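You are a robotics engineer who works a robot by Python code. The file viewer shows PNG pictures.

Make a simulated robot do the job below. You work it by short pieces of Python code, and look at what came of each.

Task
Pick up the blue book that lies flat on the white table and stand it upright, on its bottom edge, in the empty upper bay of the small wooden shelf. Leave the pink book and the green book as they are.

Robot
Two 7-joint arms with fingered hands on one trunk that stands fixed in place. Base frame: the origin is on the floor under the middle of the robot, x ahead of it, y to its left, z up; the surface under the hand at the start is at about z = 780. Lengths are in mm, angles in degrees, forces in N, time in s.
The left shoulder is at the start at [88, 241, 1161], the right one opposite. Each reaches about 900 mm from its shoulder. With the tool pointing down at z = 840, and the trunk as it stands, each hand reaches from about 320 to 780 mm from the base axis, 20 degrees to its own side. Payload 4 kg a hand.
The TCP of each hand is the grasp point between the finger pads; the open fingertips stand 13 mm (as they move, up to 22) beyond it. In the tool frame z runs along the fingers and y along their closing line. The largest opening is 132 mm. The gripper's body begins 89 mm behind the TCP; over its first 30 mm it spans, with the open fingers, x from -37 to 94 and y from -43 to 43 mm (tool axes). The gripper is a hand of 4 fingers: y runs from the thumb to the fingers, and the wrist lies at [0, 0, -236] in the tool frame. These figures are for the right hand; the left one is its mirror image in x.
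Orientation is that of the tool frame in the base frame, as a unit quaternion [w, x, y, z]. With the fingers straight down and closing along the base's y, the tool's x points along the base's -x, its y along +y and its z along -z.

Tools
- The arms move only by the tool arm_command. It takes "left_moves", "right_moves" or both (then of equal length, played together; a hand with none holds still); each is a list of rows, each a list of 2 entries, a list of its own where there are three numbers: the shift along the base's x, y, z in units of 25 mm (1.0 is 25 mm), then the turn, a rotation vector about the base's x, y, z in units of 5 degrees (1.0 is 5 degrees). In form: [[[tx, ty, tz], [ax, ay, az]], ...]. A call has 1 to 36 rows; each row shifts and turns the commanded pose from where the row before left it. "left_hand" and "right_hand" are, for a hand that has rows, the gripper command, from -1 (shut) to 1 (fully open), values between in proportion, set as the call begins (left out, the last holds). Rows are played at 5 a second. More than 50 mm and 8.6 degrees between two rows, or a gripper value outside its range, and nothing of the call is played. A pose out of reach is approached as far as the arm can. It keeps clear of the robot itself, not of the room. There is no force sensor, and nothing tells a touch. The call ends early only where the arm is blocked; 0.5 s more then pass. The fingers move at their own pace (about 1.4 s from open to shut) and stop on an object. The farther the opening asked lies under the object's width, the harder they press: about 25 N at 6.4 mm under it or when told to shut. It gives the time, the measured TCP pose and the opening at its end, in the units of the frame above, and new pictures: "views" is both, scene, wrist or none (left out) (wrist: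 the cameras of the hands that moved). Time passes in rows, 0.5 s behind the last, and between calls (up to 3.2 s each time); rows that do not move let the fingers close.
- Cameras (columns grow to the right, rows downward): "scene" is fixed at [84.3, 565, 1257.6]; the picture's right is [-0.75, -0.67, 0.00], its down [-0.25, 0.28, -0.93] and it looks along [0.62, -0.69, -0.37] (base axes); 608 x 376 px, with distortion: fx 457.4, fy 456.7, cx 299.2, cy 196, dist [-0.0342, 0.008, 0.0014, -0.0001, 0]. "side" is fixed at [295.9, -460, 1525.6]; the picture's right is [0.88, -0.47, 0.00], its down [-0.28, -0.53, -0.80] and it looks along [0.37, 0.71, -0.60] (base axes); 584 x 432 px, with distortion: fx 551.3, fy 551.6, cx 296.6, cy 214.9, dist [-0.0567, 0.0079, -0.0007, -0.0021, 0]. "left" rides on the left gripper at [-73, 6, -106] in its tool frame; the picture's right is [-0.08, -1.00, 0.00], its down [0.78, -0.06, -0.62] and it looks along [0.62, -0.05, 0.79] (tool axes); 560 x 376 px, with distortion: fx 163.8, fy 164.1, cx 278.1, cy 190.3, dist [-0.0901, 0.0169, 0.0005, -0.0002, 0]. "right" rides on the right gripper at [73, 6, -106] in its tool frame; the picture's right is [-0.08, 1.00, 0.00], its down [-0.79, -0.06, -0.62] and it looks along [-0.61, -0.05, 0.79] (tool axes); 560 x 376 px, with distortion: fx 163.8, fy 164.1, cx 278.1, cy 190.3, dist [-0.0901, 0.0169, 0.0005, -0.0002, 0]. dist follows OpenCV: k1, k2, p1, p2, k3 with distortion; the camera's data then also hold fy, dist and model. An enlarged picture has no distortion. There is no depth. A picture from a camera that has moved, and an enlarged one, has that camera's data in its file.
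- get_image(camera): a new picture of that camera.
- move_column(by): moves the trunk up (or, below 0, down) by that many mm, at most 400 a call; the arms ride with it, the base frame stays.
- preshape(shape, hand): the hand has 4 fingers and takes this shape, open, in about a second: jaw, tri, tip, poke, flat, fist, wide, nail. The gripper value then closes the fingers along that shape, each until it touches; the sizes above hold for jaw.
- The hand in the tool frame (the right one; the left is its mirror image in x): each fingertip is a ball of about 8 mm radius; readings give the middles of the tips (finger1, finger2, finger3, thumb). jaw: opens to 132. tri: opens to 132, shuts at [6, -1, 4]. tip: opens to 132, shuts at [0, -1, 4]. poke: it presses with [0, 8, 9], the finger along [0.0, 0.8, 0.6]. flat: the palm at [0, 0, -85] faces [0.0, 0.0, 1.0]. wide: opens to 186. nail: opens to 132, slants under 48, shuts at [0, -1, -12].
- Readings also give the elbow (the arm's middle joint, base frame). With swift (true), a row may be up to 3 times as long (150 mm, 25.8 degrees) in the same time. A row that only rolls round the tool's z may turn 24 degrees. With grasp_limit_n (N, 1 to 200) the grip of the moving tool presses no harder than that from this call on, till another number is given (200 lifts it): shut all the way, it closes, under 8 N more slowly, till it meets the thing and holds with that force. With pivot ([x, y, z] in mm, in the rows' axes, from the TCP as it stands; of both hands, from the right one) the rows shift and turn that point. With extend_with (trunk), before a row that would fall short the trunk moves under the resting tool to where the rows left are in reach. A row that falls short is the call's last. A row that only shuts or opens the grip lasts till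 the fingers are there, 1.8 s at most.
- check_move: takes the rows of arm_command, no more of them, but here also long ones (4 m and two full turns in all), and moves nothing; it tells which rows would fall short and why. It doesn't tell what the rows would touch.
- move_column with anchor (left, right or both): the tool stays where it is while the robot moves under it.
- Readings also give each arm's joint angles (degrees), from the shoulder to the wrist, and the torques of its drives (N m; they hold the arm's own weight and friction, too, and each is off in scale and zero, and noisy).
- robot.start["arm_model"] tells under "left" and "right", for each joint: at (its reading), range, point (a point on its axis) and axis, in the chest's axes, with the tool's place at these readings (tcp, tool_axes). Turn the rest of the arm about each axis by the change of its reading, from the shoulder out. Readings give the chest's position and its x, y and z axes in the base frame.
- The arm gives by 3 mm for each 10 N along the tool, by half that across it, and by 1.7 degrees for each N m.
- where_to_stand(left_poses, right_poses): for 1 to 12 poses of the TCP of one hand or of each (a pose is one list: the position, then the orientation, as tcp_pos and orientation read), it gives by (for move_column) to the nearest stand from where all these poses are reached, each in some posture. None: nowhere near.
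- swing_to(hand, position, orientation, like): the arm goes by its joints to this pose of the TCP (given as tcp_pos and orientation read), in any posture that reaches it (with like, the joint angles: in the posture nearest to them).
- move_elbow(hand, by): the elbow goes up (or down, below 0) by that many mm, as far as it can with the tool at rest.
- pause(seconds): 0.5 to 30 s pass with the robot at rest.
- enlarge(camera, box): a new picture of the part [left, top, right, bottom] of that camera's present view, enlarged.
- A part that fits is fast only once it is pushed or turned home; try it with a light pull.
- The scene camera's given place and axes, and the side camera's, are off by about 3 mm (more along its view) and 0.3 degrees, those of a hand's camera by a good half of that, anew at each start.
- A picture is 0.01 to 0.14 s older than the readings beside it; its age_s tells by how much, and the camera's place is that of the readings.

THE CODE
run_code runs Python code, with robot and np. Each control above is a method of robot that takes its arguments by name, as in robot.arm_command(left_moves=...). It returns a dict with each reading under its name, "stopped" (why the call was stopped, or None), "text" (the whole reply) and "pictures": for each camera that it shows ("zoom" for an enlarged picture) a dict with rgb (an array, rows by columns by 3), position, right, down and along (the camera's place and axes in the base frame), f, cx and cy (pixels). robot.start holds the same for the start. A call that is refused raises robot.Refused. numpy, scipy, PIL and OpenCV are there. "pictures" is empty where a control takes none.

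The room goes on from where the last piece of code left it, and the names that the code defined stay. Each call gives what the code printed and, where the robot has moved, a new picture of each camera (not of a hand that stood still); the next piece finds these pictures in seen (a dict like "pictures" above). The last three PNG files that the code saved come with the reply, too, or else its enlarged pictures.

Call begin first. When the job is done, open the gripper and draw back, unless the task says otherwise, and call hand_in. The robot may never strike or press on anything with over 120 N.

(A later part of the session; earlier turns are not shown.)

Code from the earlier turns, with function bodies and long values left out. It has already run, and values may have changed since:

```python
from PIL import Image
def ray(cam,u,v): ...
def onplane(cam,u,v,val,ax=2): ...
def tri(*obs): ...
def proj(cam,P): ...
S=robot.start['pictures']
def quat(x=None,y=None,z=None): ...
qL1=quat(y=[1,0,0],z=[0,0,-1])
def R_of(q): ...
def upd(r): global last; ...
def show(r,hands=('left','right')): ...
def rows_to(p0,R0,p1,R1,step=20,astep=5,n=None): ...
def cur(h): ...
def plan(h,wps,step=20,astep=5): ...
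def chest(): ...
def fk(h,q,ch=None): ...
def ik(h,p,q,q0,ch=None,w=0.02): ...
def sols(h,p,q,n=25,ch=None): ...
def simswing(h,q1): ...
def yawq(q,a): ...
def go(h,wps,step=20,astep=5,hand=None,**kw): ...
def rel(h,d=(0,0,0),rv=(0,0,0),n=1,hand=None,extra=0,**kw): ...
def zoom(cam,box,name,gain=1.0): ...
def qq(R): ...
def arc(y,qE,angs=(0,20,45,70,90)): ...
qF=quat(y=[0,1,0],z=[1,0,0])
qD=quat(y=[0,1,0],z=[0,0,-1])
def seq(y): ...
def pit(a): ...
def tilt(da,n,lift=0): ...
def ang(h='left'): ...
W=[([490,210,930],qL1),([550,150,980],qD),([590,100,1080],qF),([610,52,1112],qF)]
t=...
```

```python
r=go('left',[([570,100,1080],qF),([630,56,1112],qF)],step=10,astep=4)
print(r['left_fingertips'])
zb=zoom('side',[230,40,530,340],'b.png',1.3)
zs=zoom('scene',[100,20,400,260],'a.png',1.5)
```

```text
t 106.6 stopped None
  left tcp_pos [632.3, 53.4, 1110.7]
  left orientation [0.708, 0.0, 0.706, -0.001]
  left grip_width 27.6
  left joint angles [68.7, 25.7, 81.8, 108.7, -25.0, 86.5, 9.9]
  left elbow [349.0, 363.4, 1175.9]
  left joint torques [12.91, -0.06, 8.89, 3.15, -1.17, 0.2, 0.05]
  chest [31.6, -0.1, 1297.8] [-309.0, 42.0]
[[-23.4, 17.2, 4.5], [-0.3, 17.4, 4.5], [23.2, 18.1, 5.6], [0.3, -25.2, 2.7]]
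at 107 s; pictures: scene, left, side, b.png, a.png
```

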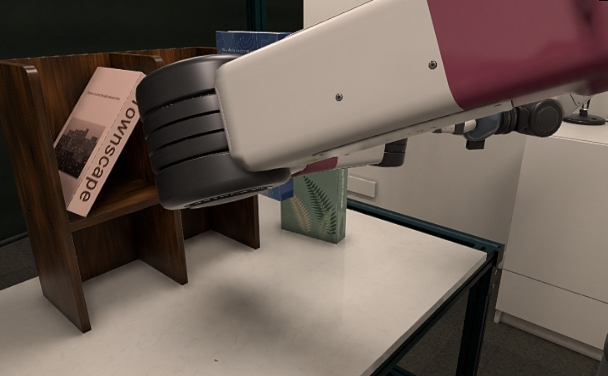

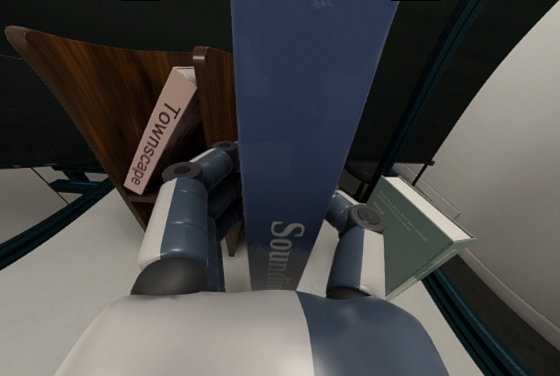

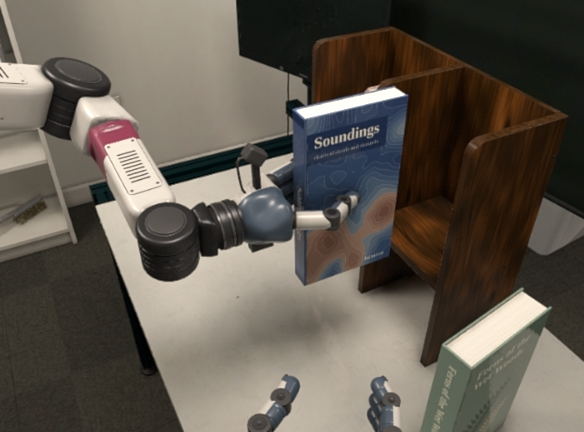

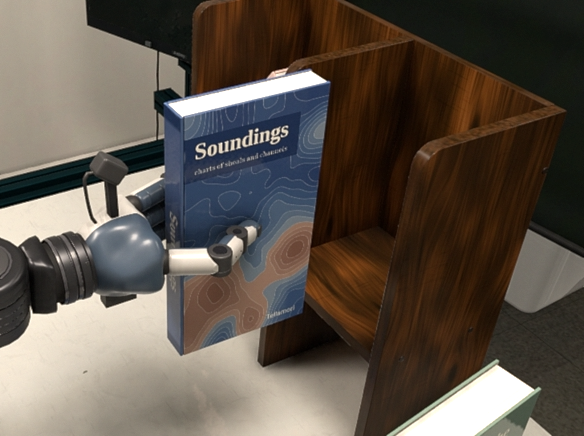

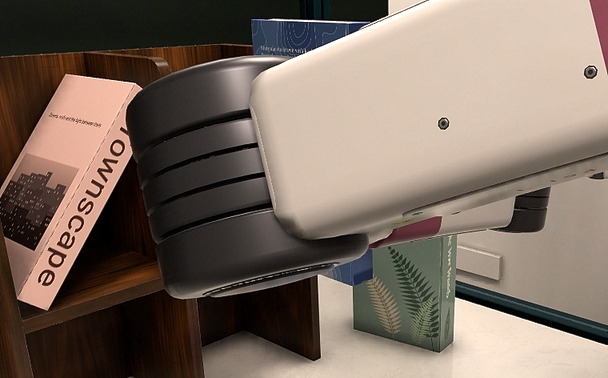

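```python
def book_pts(p,R,T=29.5):
    # corners in tool frame: x down(bottom +133.8), y, z
    c={}
    for nx,x in (('top',-128.7),('bot',133.8)):
        for ny,y in (('R',-3.7-T/2),('L',-3.7+T/2)):
            for nz,z in (('sp',-65.5),('fo',79.5)):
                c[nx+ny+nz]=p+R.apply([x,y,z])
    return c
c=book_pts(*cur('left'))
for k,v in c.items(): print(k,v,proj(zb,v)[0],proj(zs,v)[0])
print(tri((zb,310,70),(zs,251,19)))
obs={'topRsp':(181,117),'topLsp':(163,102),'topRfo':(331,82),'topLfo':(310,70),'botRsp':(182,355),'botRfo':(303,312)}
for k,uv in obs.items(): print(k,onplane(zb,*uv,c[k][1],1))
print('div back floor',onplane(zb,379,227,954.5),'div back top',onplane(zb,411,41,141,1))
z9=zoom('side',[400,20,584,160],'b.png',1.8)
z10=zoom('scene',[140,20,300,100],'a.png',2.2)
z11=zoom('side',[350,170,480,300],'c.png',2.0)
```

```text
topRsp [ 566.4   35.2 1239.2] [179.7 113.6] [374.3  16.1]
topRfo [ 711.4   35.  1239.7] [328.6  77. ] [274.4  13.2]
topLsp [ 566.5   64.7 1239.2] [162.6  98.9] [352.6  16.8]
topLfo [ 711.5   64.5 1239.6] [308.3  64.5] [252.6  13.8]
botRsp [567.2  34.9 976.7] [178.5 353.9] [374.9 274.1]
botRfo [712.2  34.6 977.2] [299.3 308.8] [286.3 244.6]
botLsp [567.2  64.4 976.7] [164.7 335.9] [356.1 281.8]
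botLfo [712.2  64.1 977.1] [283.4 293. ] [267.3 250.8]
(array([ 714.2,   64.7, 1234.1]), [0.3, 0.3])
topRsp [ 567.6   35.2 1236. ]
topLsp [ 566.9   64.7 1236.4]
topRfo [ 714.8   35.  1234.3]
topLfo [ 714.    64.5 1234. ]
botRsp [571.1  34.9 973.5]
botRfo [717.8  34.6 970.3]
div back floor [909.6 137.3 954.5] div back top [ 907.1  141.  1197.4]
at 107 s; pictures: b.png, a.png, c.png
```

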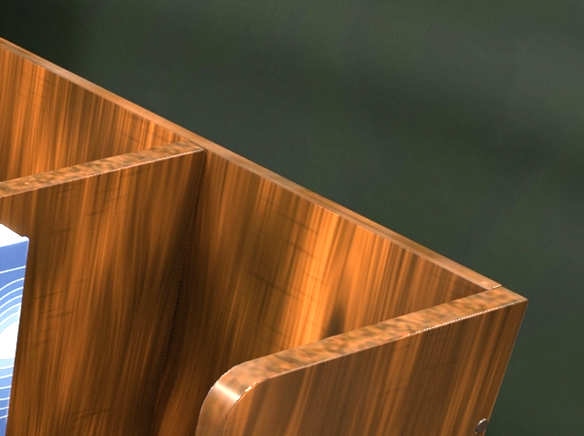

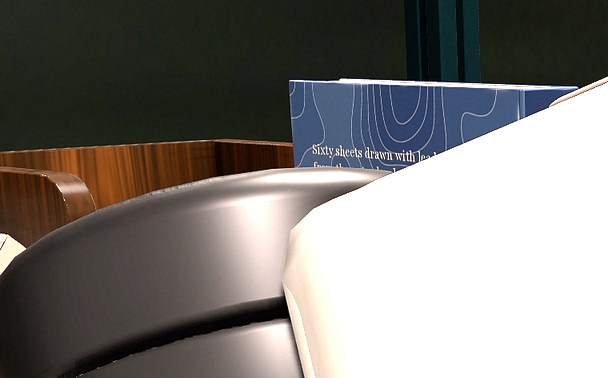

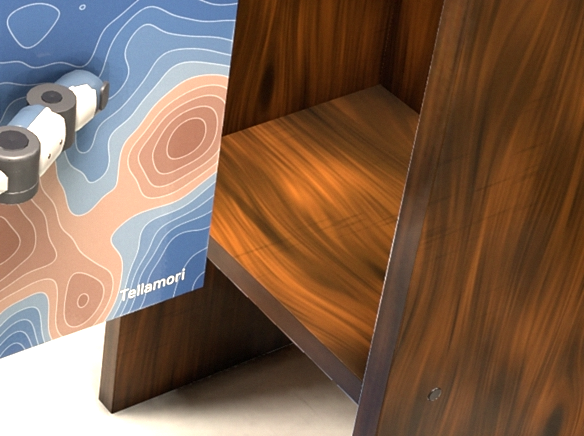

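```python
print('front edge',onplane(z11,211,238,954.5),onplane(z11,362,380,954.5),'back',onplane(z11,381,85,954.5),onplane(z11,418,113,954.5))
print('back top',tri((z9,490,290),(z10,215,142)), onplane(z9,204,150,1198),onplane(z9,490,290,1198))
r=rel('left',(165,1,0),n=17,extra=1)
zb=zoom('side',[320,30,584,330],'b.png',1.5)
zs=zoom('scene',[120,20,320,240],'a.png',1.8)
c=book_pts(*cur('left'))
for k,v in c.items(): print(k,v,proj(zb,v)[0],proj(zs,v)[0])
```

```text
front edge [752.4  75.4 954.5] [753.8 -36.4 954.5] back [910.2 138.6 954.5] [910.6 109.1 954.5]
back top (array([ 912.7,  -38.2, 1196.6]), [0.9, 0.9]) [ 910.   140.9 1198. ] [ 911.8  -38.7 1198. ]
t 110.5 stopped None
  left tcp_pos [793.9, 57.4, 1111.2]
  left orientation [0.708, -0.001, 0.707, 0.0]
  left grip_width 27.6
  left joint angles [72.7, 15.2, 85.0, 71.3, -22.0, 59.5, 16.8]
  left elbow [372.7, 303.1, 1196.3]
  left joint torques [15.83, 0.16, 8.74, 1.98, -0.95, 0.52, -0.07]
  chest [30.4, 0.8, 1298.9] [-309.0, 42.0]
  tips [[-23.4, 17.2, 4.5], [-0.3, 17.4, 4.5], [23.2, 18.1, 5.6], [0.3, -25.2, 2.7]]
topRsp [ 728.2   39.  1239.8] [321.7  86.9] [308.5  13.8]
topRfo [ 873.2   39.2 1240. ] [445.2  56.6] [224.4  11.6]
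topLsp [ 728.2   68.5 1239.8] [301.4  74.8] [284.6  14.4]
topLfo [ 873.2   68.7 1240. ] [422.9  46.3] [201.   12.1]
botRsp [728.6  38.7 977.3] [290.2 316. ] [323.2 264.3]
botRfo [873.6  38.9 977.5] [393.8 277.3] [246.3 238.9]
botLsp [728.6  68.2 977.3] [274.3 300.7] [302.4 270.8]
botLfo [873.6  68.4 977.5] [376.5 263.8] [225.8 244.2]
at 111 s; pictures: scene, left, side, b.png, a.png
```

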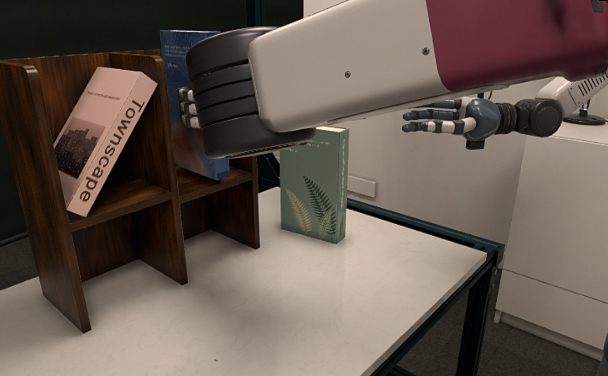

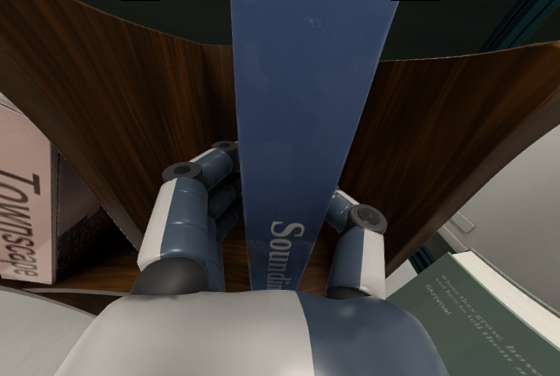

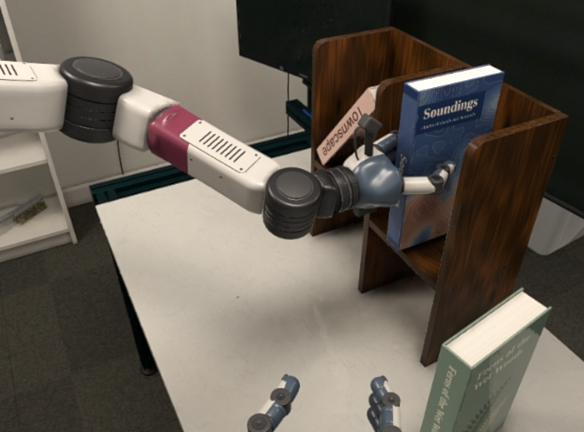

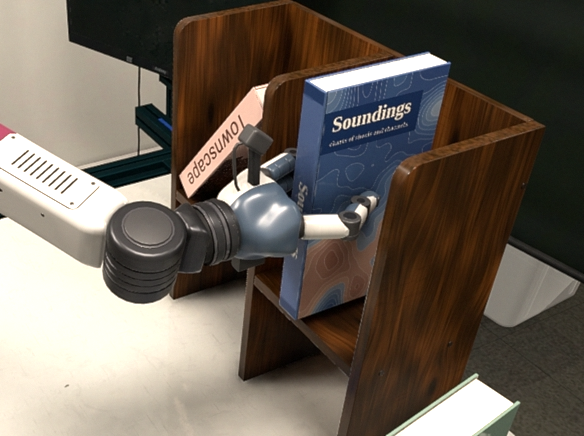

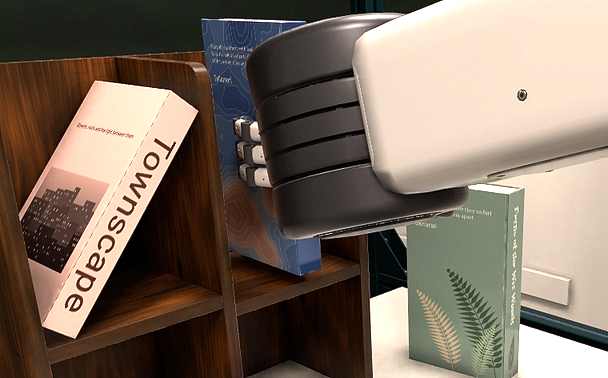

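```python
print('topLfo',tri((zb,428,52),(zs,201,19)))
print('botRsp',tri((zb,295,320),(zs,321,269)))
print('botLsp',tri((zb,279,304),(zs,301,276)))
z12=zoom('side',[385,55,520,115],'b.png',1.3)
z13=zoom('scene',[170,140,260,200],'a.png',2.5)
z14=zoom('side',[370,200,460,270],'c.png',2.2)
```

```text
topLfo (array([ 879.2,   66.2, 1233.4]), [0.7, 0.7])
botRsp (array([734.9,  37.3, 970.1]), [0.2, 0.2])
botLsp (array([734.4,  66.8, 970.3]), [0.9, 0.9])
at 111 s; pictures: b.png, a.png, c.png
```

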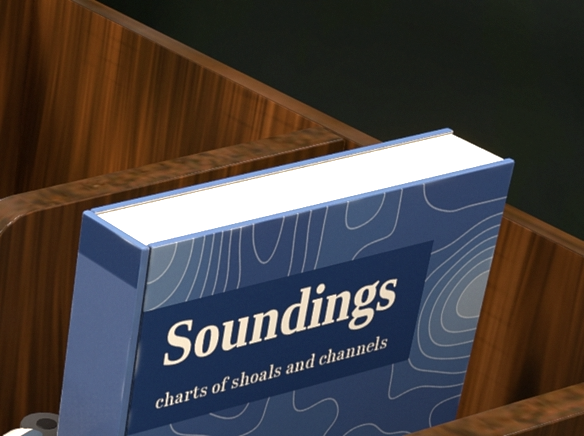

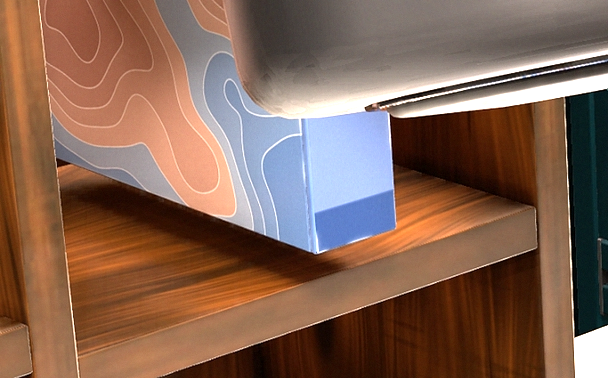

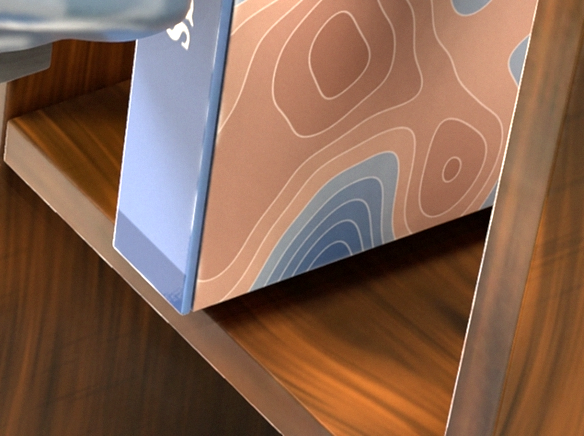

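```python
for zz in (950,952,954,956,958):
    print(zz,onplane(z13,536,207,zz),onplane(z13,80,350,zz),onplane(z14,6,122,zz),onplane(z14,310,432,zz))
print(tri((z13,396,229),(z14,187,316)),tri((z13,316,254),(z14,113,247)))
r=rel('left',(23,0,0),n=5)
r=rel('left',(0,0,-12),n=4,extra=1)
z13=zoom('scene',[170,140,260,200],'a.png',2.5)
z14=zoom('side',[370,200,460,270],'c.png',2.2)
z12=zoom('side',[385,55,540,125],'b.png',1.3)
```

```text
950 [761.7 -45.3 950. ] [765.3 131.7 950. ] [756.5 144.7 950. ] [752.4   4.4 950. ]
952 [757.3 -41.3 952. ] [760.9 134.5 952. ] [754.9 142.6 952. ] [750.8   2.8 952. ]
954 [752.9 -37.4 954. ] [756.4 137.3 954. ] [753.3 140.5 954. ] [749.3   1.2 954. ]
956 [748.5 -33.4 956. ] [752.  140.1 956. ] [751.7 138.4 956. ] [747.7  -0.4 956. ]
958 [744.1 -29.4 958. ] [747.6 142.9 958. ] [750.1 136.3 958. ] [746.1  -2.  958. ]
(array([735.5,  36.3, 969.8]), [0.4, 0.4]) (array([735.2,  67.2, 969.8]), [0.2, 0.2])
t 111.9 stopped None
  left tcp_pos [818.6, 57.3, 1111.0]
  left orientation [0.708, -0.001, 0.706, -0.001]
  left grip_width 27.6
  left joint angles [73.3, 12.2, 84.9, 63.4, -22.2, 54.9, 18.6]
  left elbow [377.4, 285.4, 1197.4]
  left joint torques [15.92, -0.57, 7.68, 1.66, -0.95, 0.47, -0.03]
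  chest [30.5, 0.6, 1298.9] [-309.0, 42.0]
  tips [[-23.4, 17.2, 4.5], [-0.3, 17.4, 4.5], [23.2, 18.1, 5.6], [0.3, -25.2, 2.7]]
t 113.4 stopped None
  left tcp_pos [819.4, 56.4, 1098.3]
  left orientation [0.708, -0.001, 0.707, -0.001]
  left grip_width 27.6
  left joint angles [72.4, 11.6, 84.3, 62.0, -23.5, 54.5, 20.2]
  left elbow [376.8, 283.9, 1193.3]
  left joint torques [15.94, -0.78, 7.89, 1.64, -0.93, 0.56, -0.06]
  chest [30.6, 0.6, 1298.9] [-309.0, 42.0]
  tips [[-23.4, 17.2, 4.5], [-0.3, 17.4, 4.5], [23.2, 18.1, 5.6], [0.3, -25.2, 2.7]]
at 113 s; pictures: scene, left, side, a.png, c.png, b.png
```

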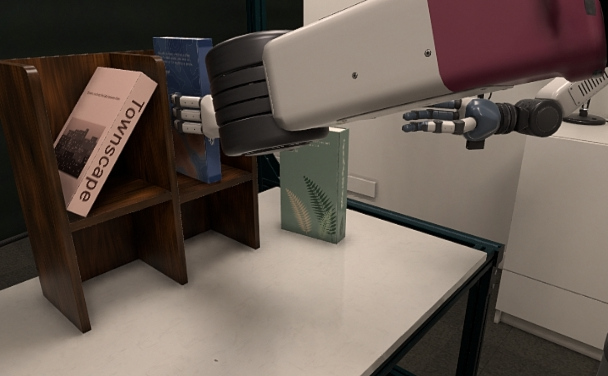

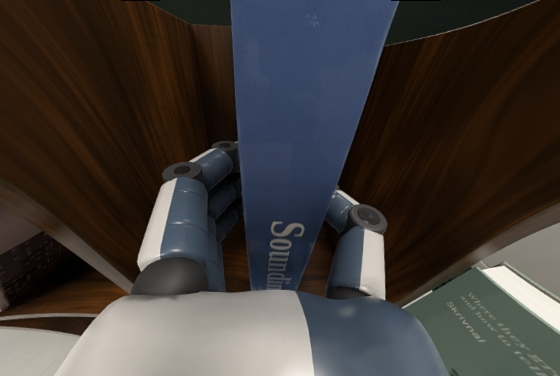

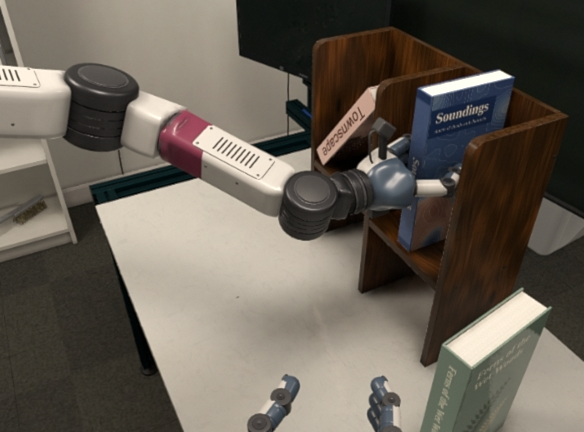

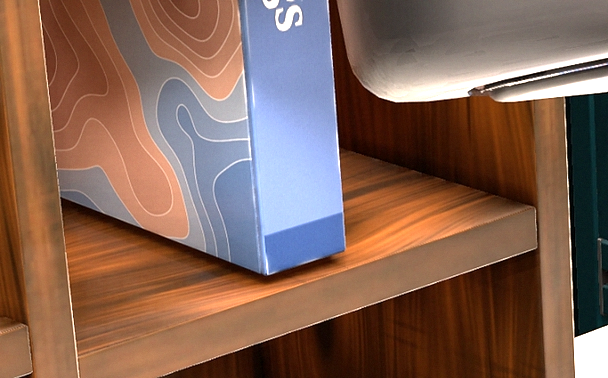

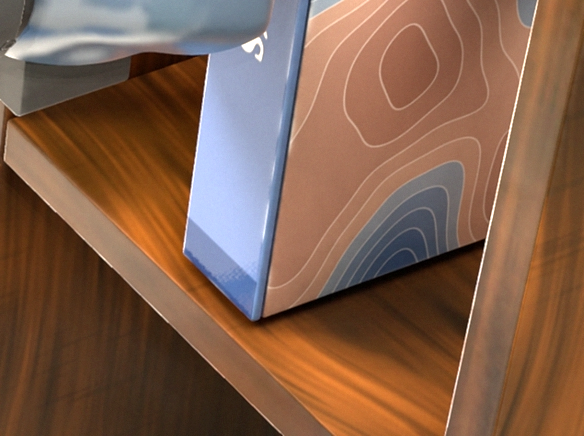

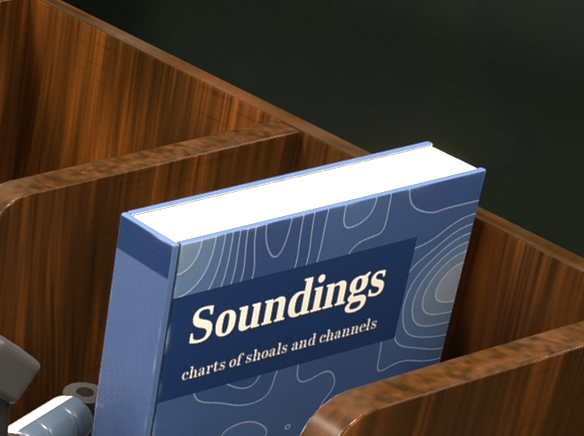

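```python
print(tri((z13,345,250),(z14,258,321)),tri((z13,266,276),(z14,183,252)))
r=rel('left',(-1,0,-2.5),n=2,extra=1)
r=rel('left',(0,0,-1.5),n=1,extra=2)
z13=zoom('scene',[170,140,260,200],'a.png',2.5)
z14=zoom('side',[370,200,460,270],'c.png',2.2)
```

```text
(array([760. ,  37.2, 957.5]), [0.5, 0.5]) (array([759.5,  68.4, 957.5]), [0.5, 0.5])
t 114.2 stopped None
  left tcp_pos [817.9, 56.5, 1095.6]
  left orientation [0.708, -0.001, 0.707, -0.001]
  left grip_width 27.2
  left joint angles [72.2, 11.5, 84.2, 61.9, -23.7, 54.7, 20.4]
  left elbow [374.2, 279.4, 1191.0]
  left joint torques [16.25, -0.62, 7.85, 1.29, -0.98, 0.52, -0.08]
  chest [30.6, 0.6, 1298.9] [-309.0, 42.0]
  tips [[-23.1, 18.9, 4.1], [-0.3, 17.4, 4.5], [22.7, 17.0, 5.6], [0.3, -25.2, 2.7]]
t 114.9 stopped None
  left tcp_pos [818.9, 56.7, 1095.1]
  left orientation [0.708, -0.001, 0.706, -0.001]
  left grip_width 27.2
  left joint angles [72.1, 11.5, 84.1, 61.7, -23.8, 54.6, 20.6]
  left elbow [376.3, 278.6, 1192.3]
  left joint torques [15.42, 0.1, 7.21, 1.62, -0.69, 0.38, -0.06]
  chest [30.4, 0.5, 1298.9] [-309.0, 42.0]
  tips [[-23.0, 17.0, 3.6], [-0.3, 17.4, 4.5], [22.7, 17.0, 5.6], [0.3, -25.2, 2.7]]
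at 115 s; pictures: scene, left, side, a.png, c.png
```

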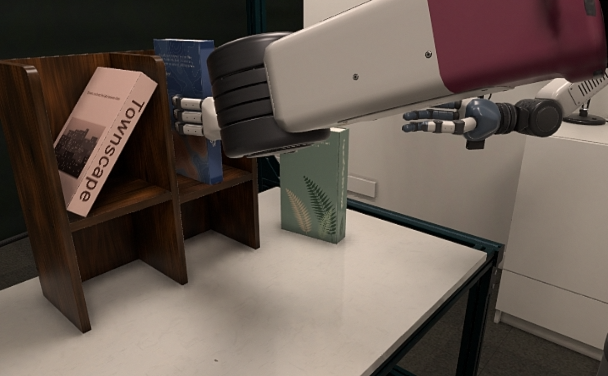

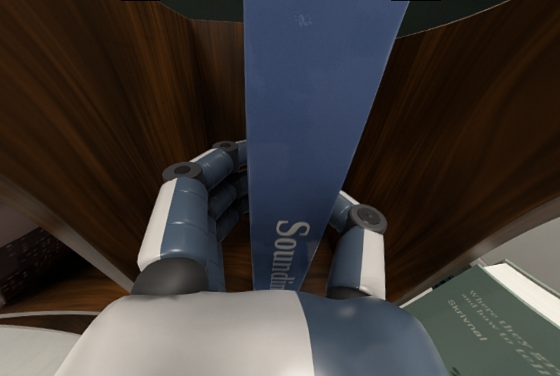

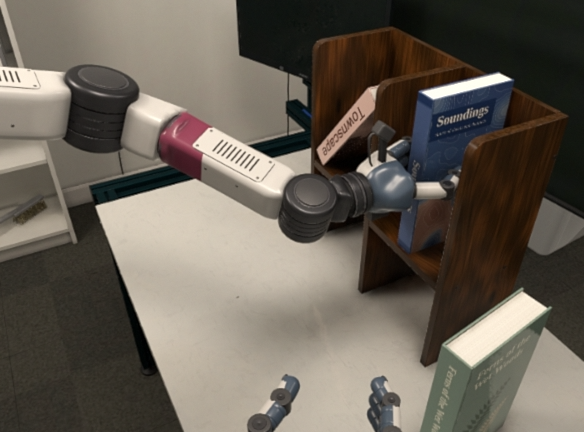

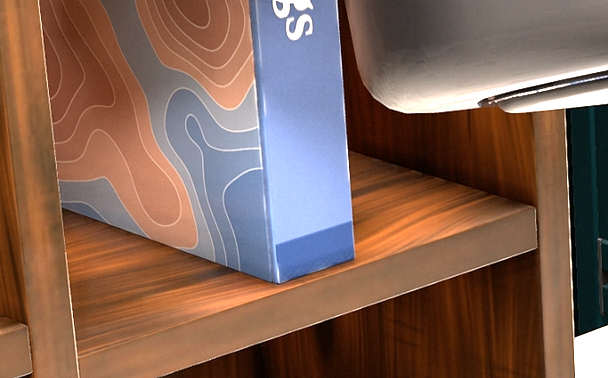

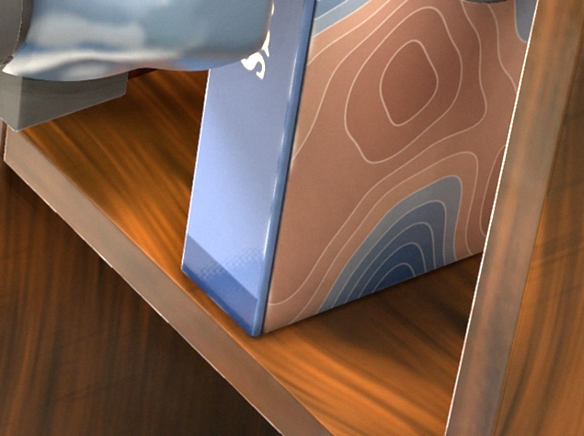

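```python
print(tri((z13,354,260),(z14,257,337)),tri((z13,277,284),(z14,181,271)))
r=rel('left',hand=-0.45,extra=3)
r=rel('left',(0,-2,0),hand=-0.12,extra=3)
zb=zoom('side',[320,30,584,330],'b.png',1.5)
```

```text
(array([758.6,  35.2, 954.1]), [0.6, 0.6]) (array([757.5,  65.7, 954.3]), [0.1, 0.1])
t 116.9 stopped None
  left tcp_pos [818.6, 57.0, 1095.4]
  left orientation [0.708, -0.001, 0.706, -0.002]
  left grip_width 35.9
  left joint angles [72.1, 11.5, 84.1, 61.8, -23.8, 54.6, 20.6]
  left elbow [376.3, 278.6, 1192.3]
  left joint torques [14.78, -0.32, 7.27, 1.13, -0.6, 0.45, -0.04]
  chest [30.3, 0.6, 1298.9] [-309.0, 42.0]
  tips [[-23.0, 24.8, 5.7], [0.3, 25.1, 6.2], [23.0, 25.0, 5.3], [0.5, -28.8, 4.0]]
t 117.8 stopped None
  left tcp_pos [817.6, 55.0, 1096.5]
  left orientation [0.708, -0.001, 0.706, 0.0]
  left grip_width 56.9
  left joint angles [72.1, 11.2, 84.1, 61.6, -23.8, 54.7, 20.6]
  left elbow [375.5, 277.9, 1188.0]
  left joint torques [14.89, -0.41, 7.25, 1.69, -0.64, 0.32, -0.05]
  chest [30.3, 0.6, 1298.9] [-309.0, 42.0]
  tips [[-23.0, 36.8, 4.9], [0.0, 36.5, 4.7], [23.6, 36.3, 5.1], [0.2, -38.7, 4.4]]
at 118 s; pictures: scene, left, side, b.png
```

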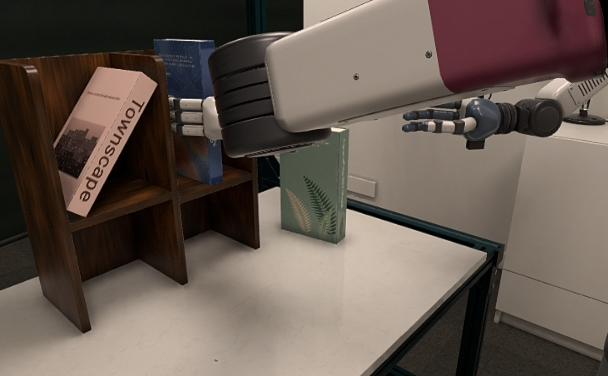

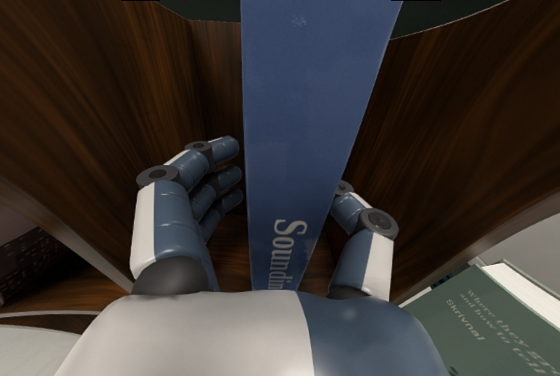

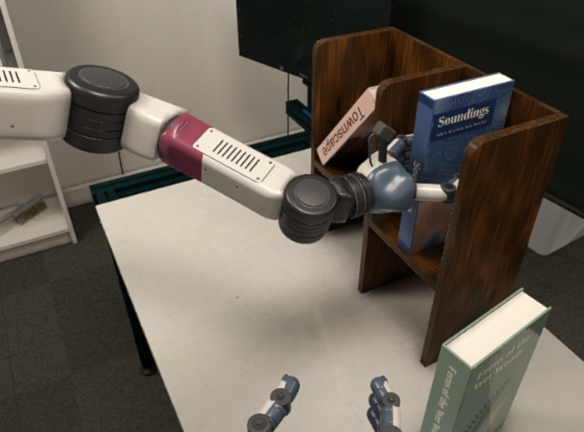

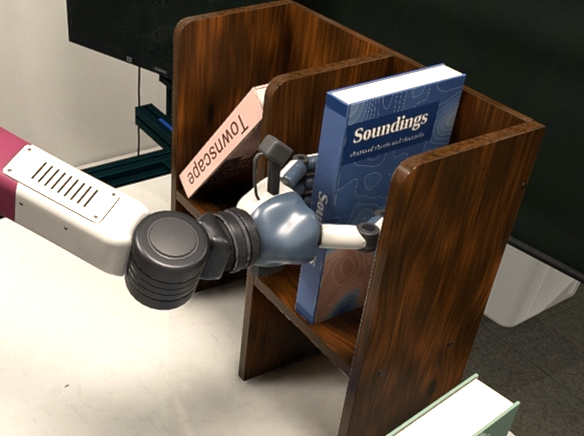

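```python
r=rel('left',(-20,-3,0),n=4)
r=rel('left',(-130,0,0),n=14)
```

```text
t 118.9 stopped None
  left tcp_pos [796.8, 51.7, 1094.3]
  left orientation [0.708, 0.001, 0.707, -0.002]
  left grip_width 56.8
  left joint angles [71.9, 13.3, 83.7, 67.9, -23.2, 58.8, 19.2]
  left elbow [373.3, 288.0, 1189.6]
  left joint torques [14.34, -0.37, 7.37, 1.3, -0.74, 0.35, 0.02]
  chest [30.2, 0.6, 1298.9] [-309.0, 42.0]
  tips [[-23.0, 36.8, 4.9], [0.0, 36.5, 4.7], [23.6, 36.3, 5.1], [0.2, -38.7, 4.4]]
t 122.1 stopped None
  left tcp_pos [668.4, 52.2, 1095.5]
  left orientation [0.708, 0.0, 0.706, -0.002]
  left grip_width 56.9
  left joint angles [68.3, 23.5, 82.2, 100.1, -25.3, 80.6, 12.4]
  left elbow [353.3, 351.6, 1169.9]
  left joint torques [12.05, -0.21, 7.72, 2.98, -0.85, 0.28, -0.03]
  chest [30.5, -0.3, 1298.1] [-309.0, 42.0]
  tips [[-23.0, 36.8, 4.9], [0.0, 36.5, 4.7], [23.6, 36.3, 5.1], [0.2, -38.7, 4.4]]
at 122 s; pictures: scene, left, side
```

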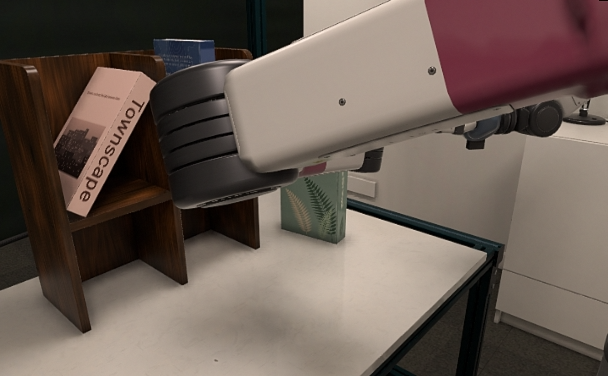

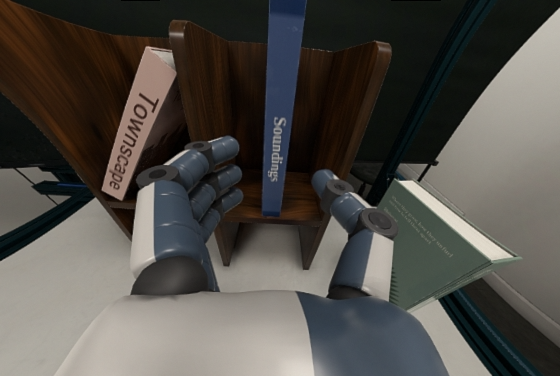

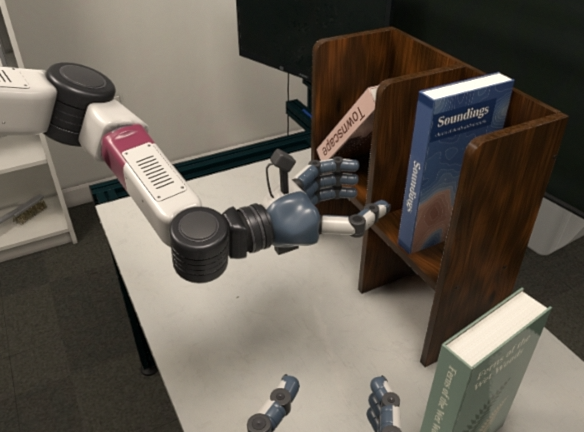

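```python
W=[([560,90,960],qF)]
t=robot.check_move(left_moves=plan('left',W,step=1000,astep=1000))['text'];print(t)
if t.startswith('every'): r=go('left',W,step=15,hand=1.0)
r=upd(robot.pause(seconds=3))
zs=zoom('scene',[0,20,370,340],'a.png',1.6)
zb=zoom('side',[300,20,584,340],'b.png',1.4)
a=robot.get_image(camera='scene')['pictures']['scene']['rgb'];b=robot.get_image(camera='side')['pictures']['side']['rgb']
def blend(n,o):
    g=lambda x:np.clip(x.astype(float).mean(2)*1.6,0,255)
    return np.dstack([g(n),g(o),g(o)]).astype(np.uint8)
A_=blend(a,S['scene']['rgb']);B_=blend(b,S['side']['rgb'])
out=np.zeros((432,608+584,3),np.uint8);out[:376,:608]=A_;out[:,608:]=B_
Image.fromarray(out).save('c.png')
```

```text
every row is in reach
left fingertips at the last pose, as now bent (base frame): [[564.0, 126.0, 983.0], [564.0, 125.0, 960.0], [564.0, 126.0, 937.0], [563.0, 51.0, 960.0]]
t 124.9 stopped None
  left tcp_pos [559.9, 89.3, 960.0]
  left orientation [0.707, 0.001, 0.708, 0.001]
  left grip_width 131.9
  left joint angles [53.2, 27.4, 72.0, 102.5, -43.2, 89.5, 22.3]
  left elbow [298.8, 373.6, 1102.9]
  left joint torques [9.34, 0.01, 6.03, 3.74, -0.65, 0.48, -0.06]
  chest [30.5, 0.1, 1299.4] [-309.0, 42.0]
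at 128 s; pictures: scene, left, side, a.png, b.png, c.png
```

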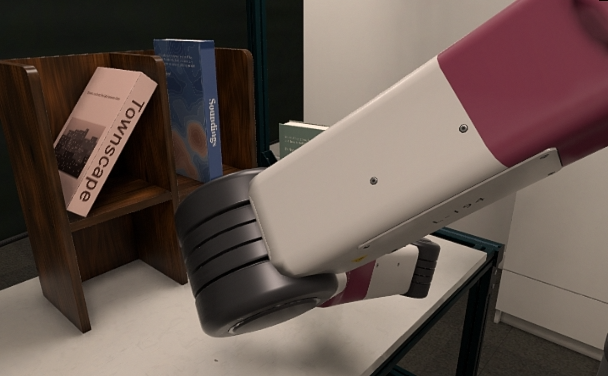

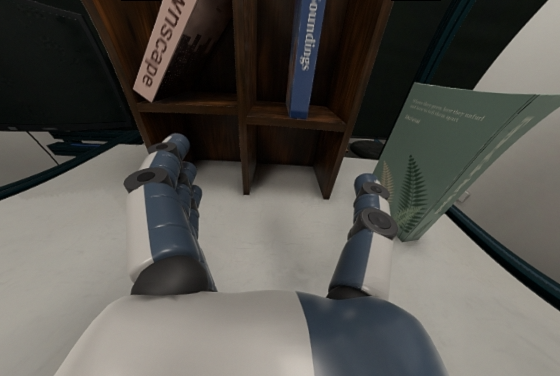

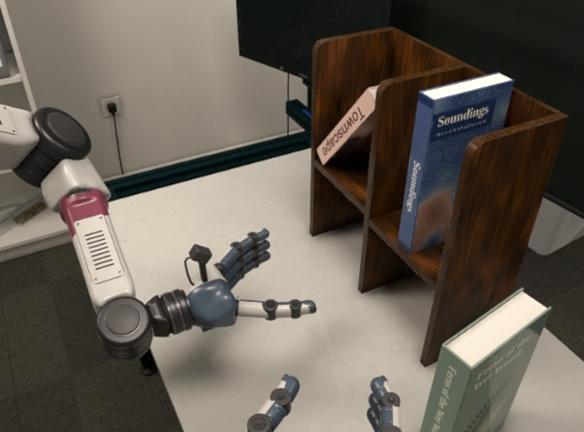

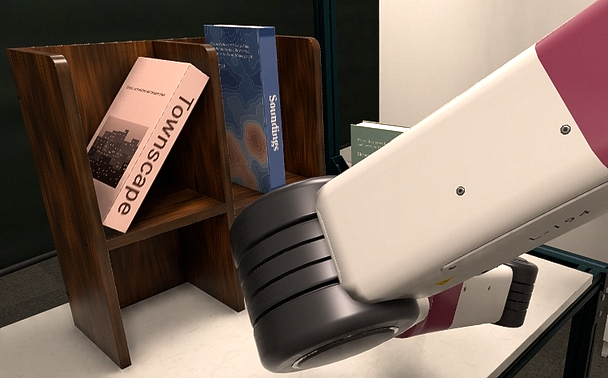

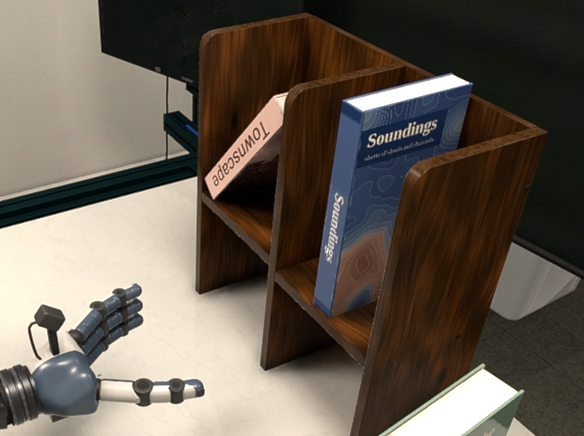

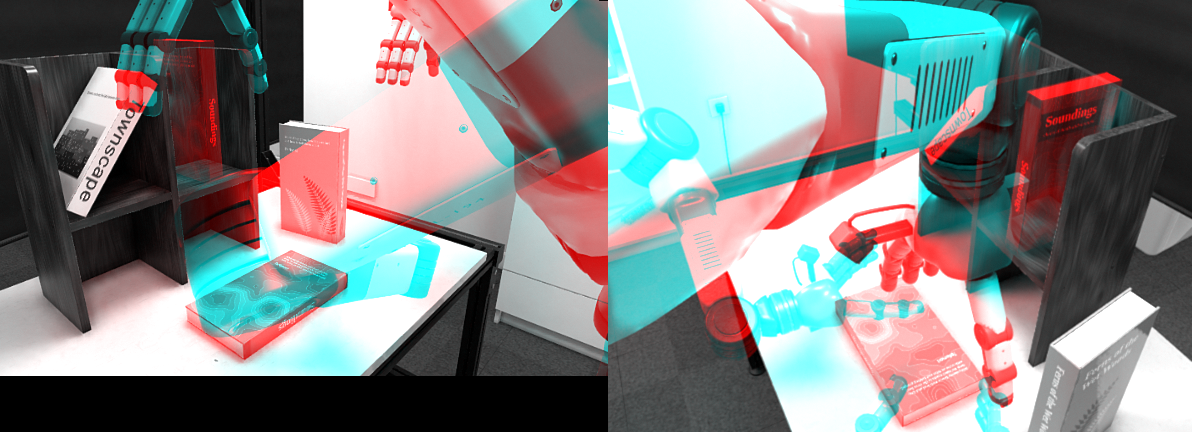

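Request:
hand_in()

```text
Handed in.
```

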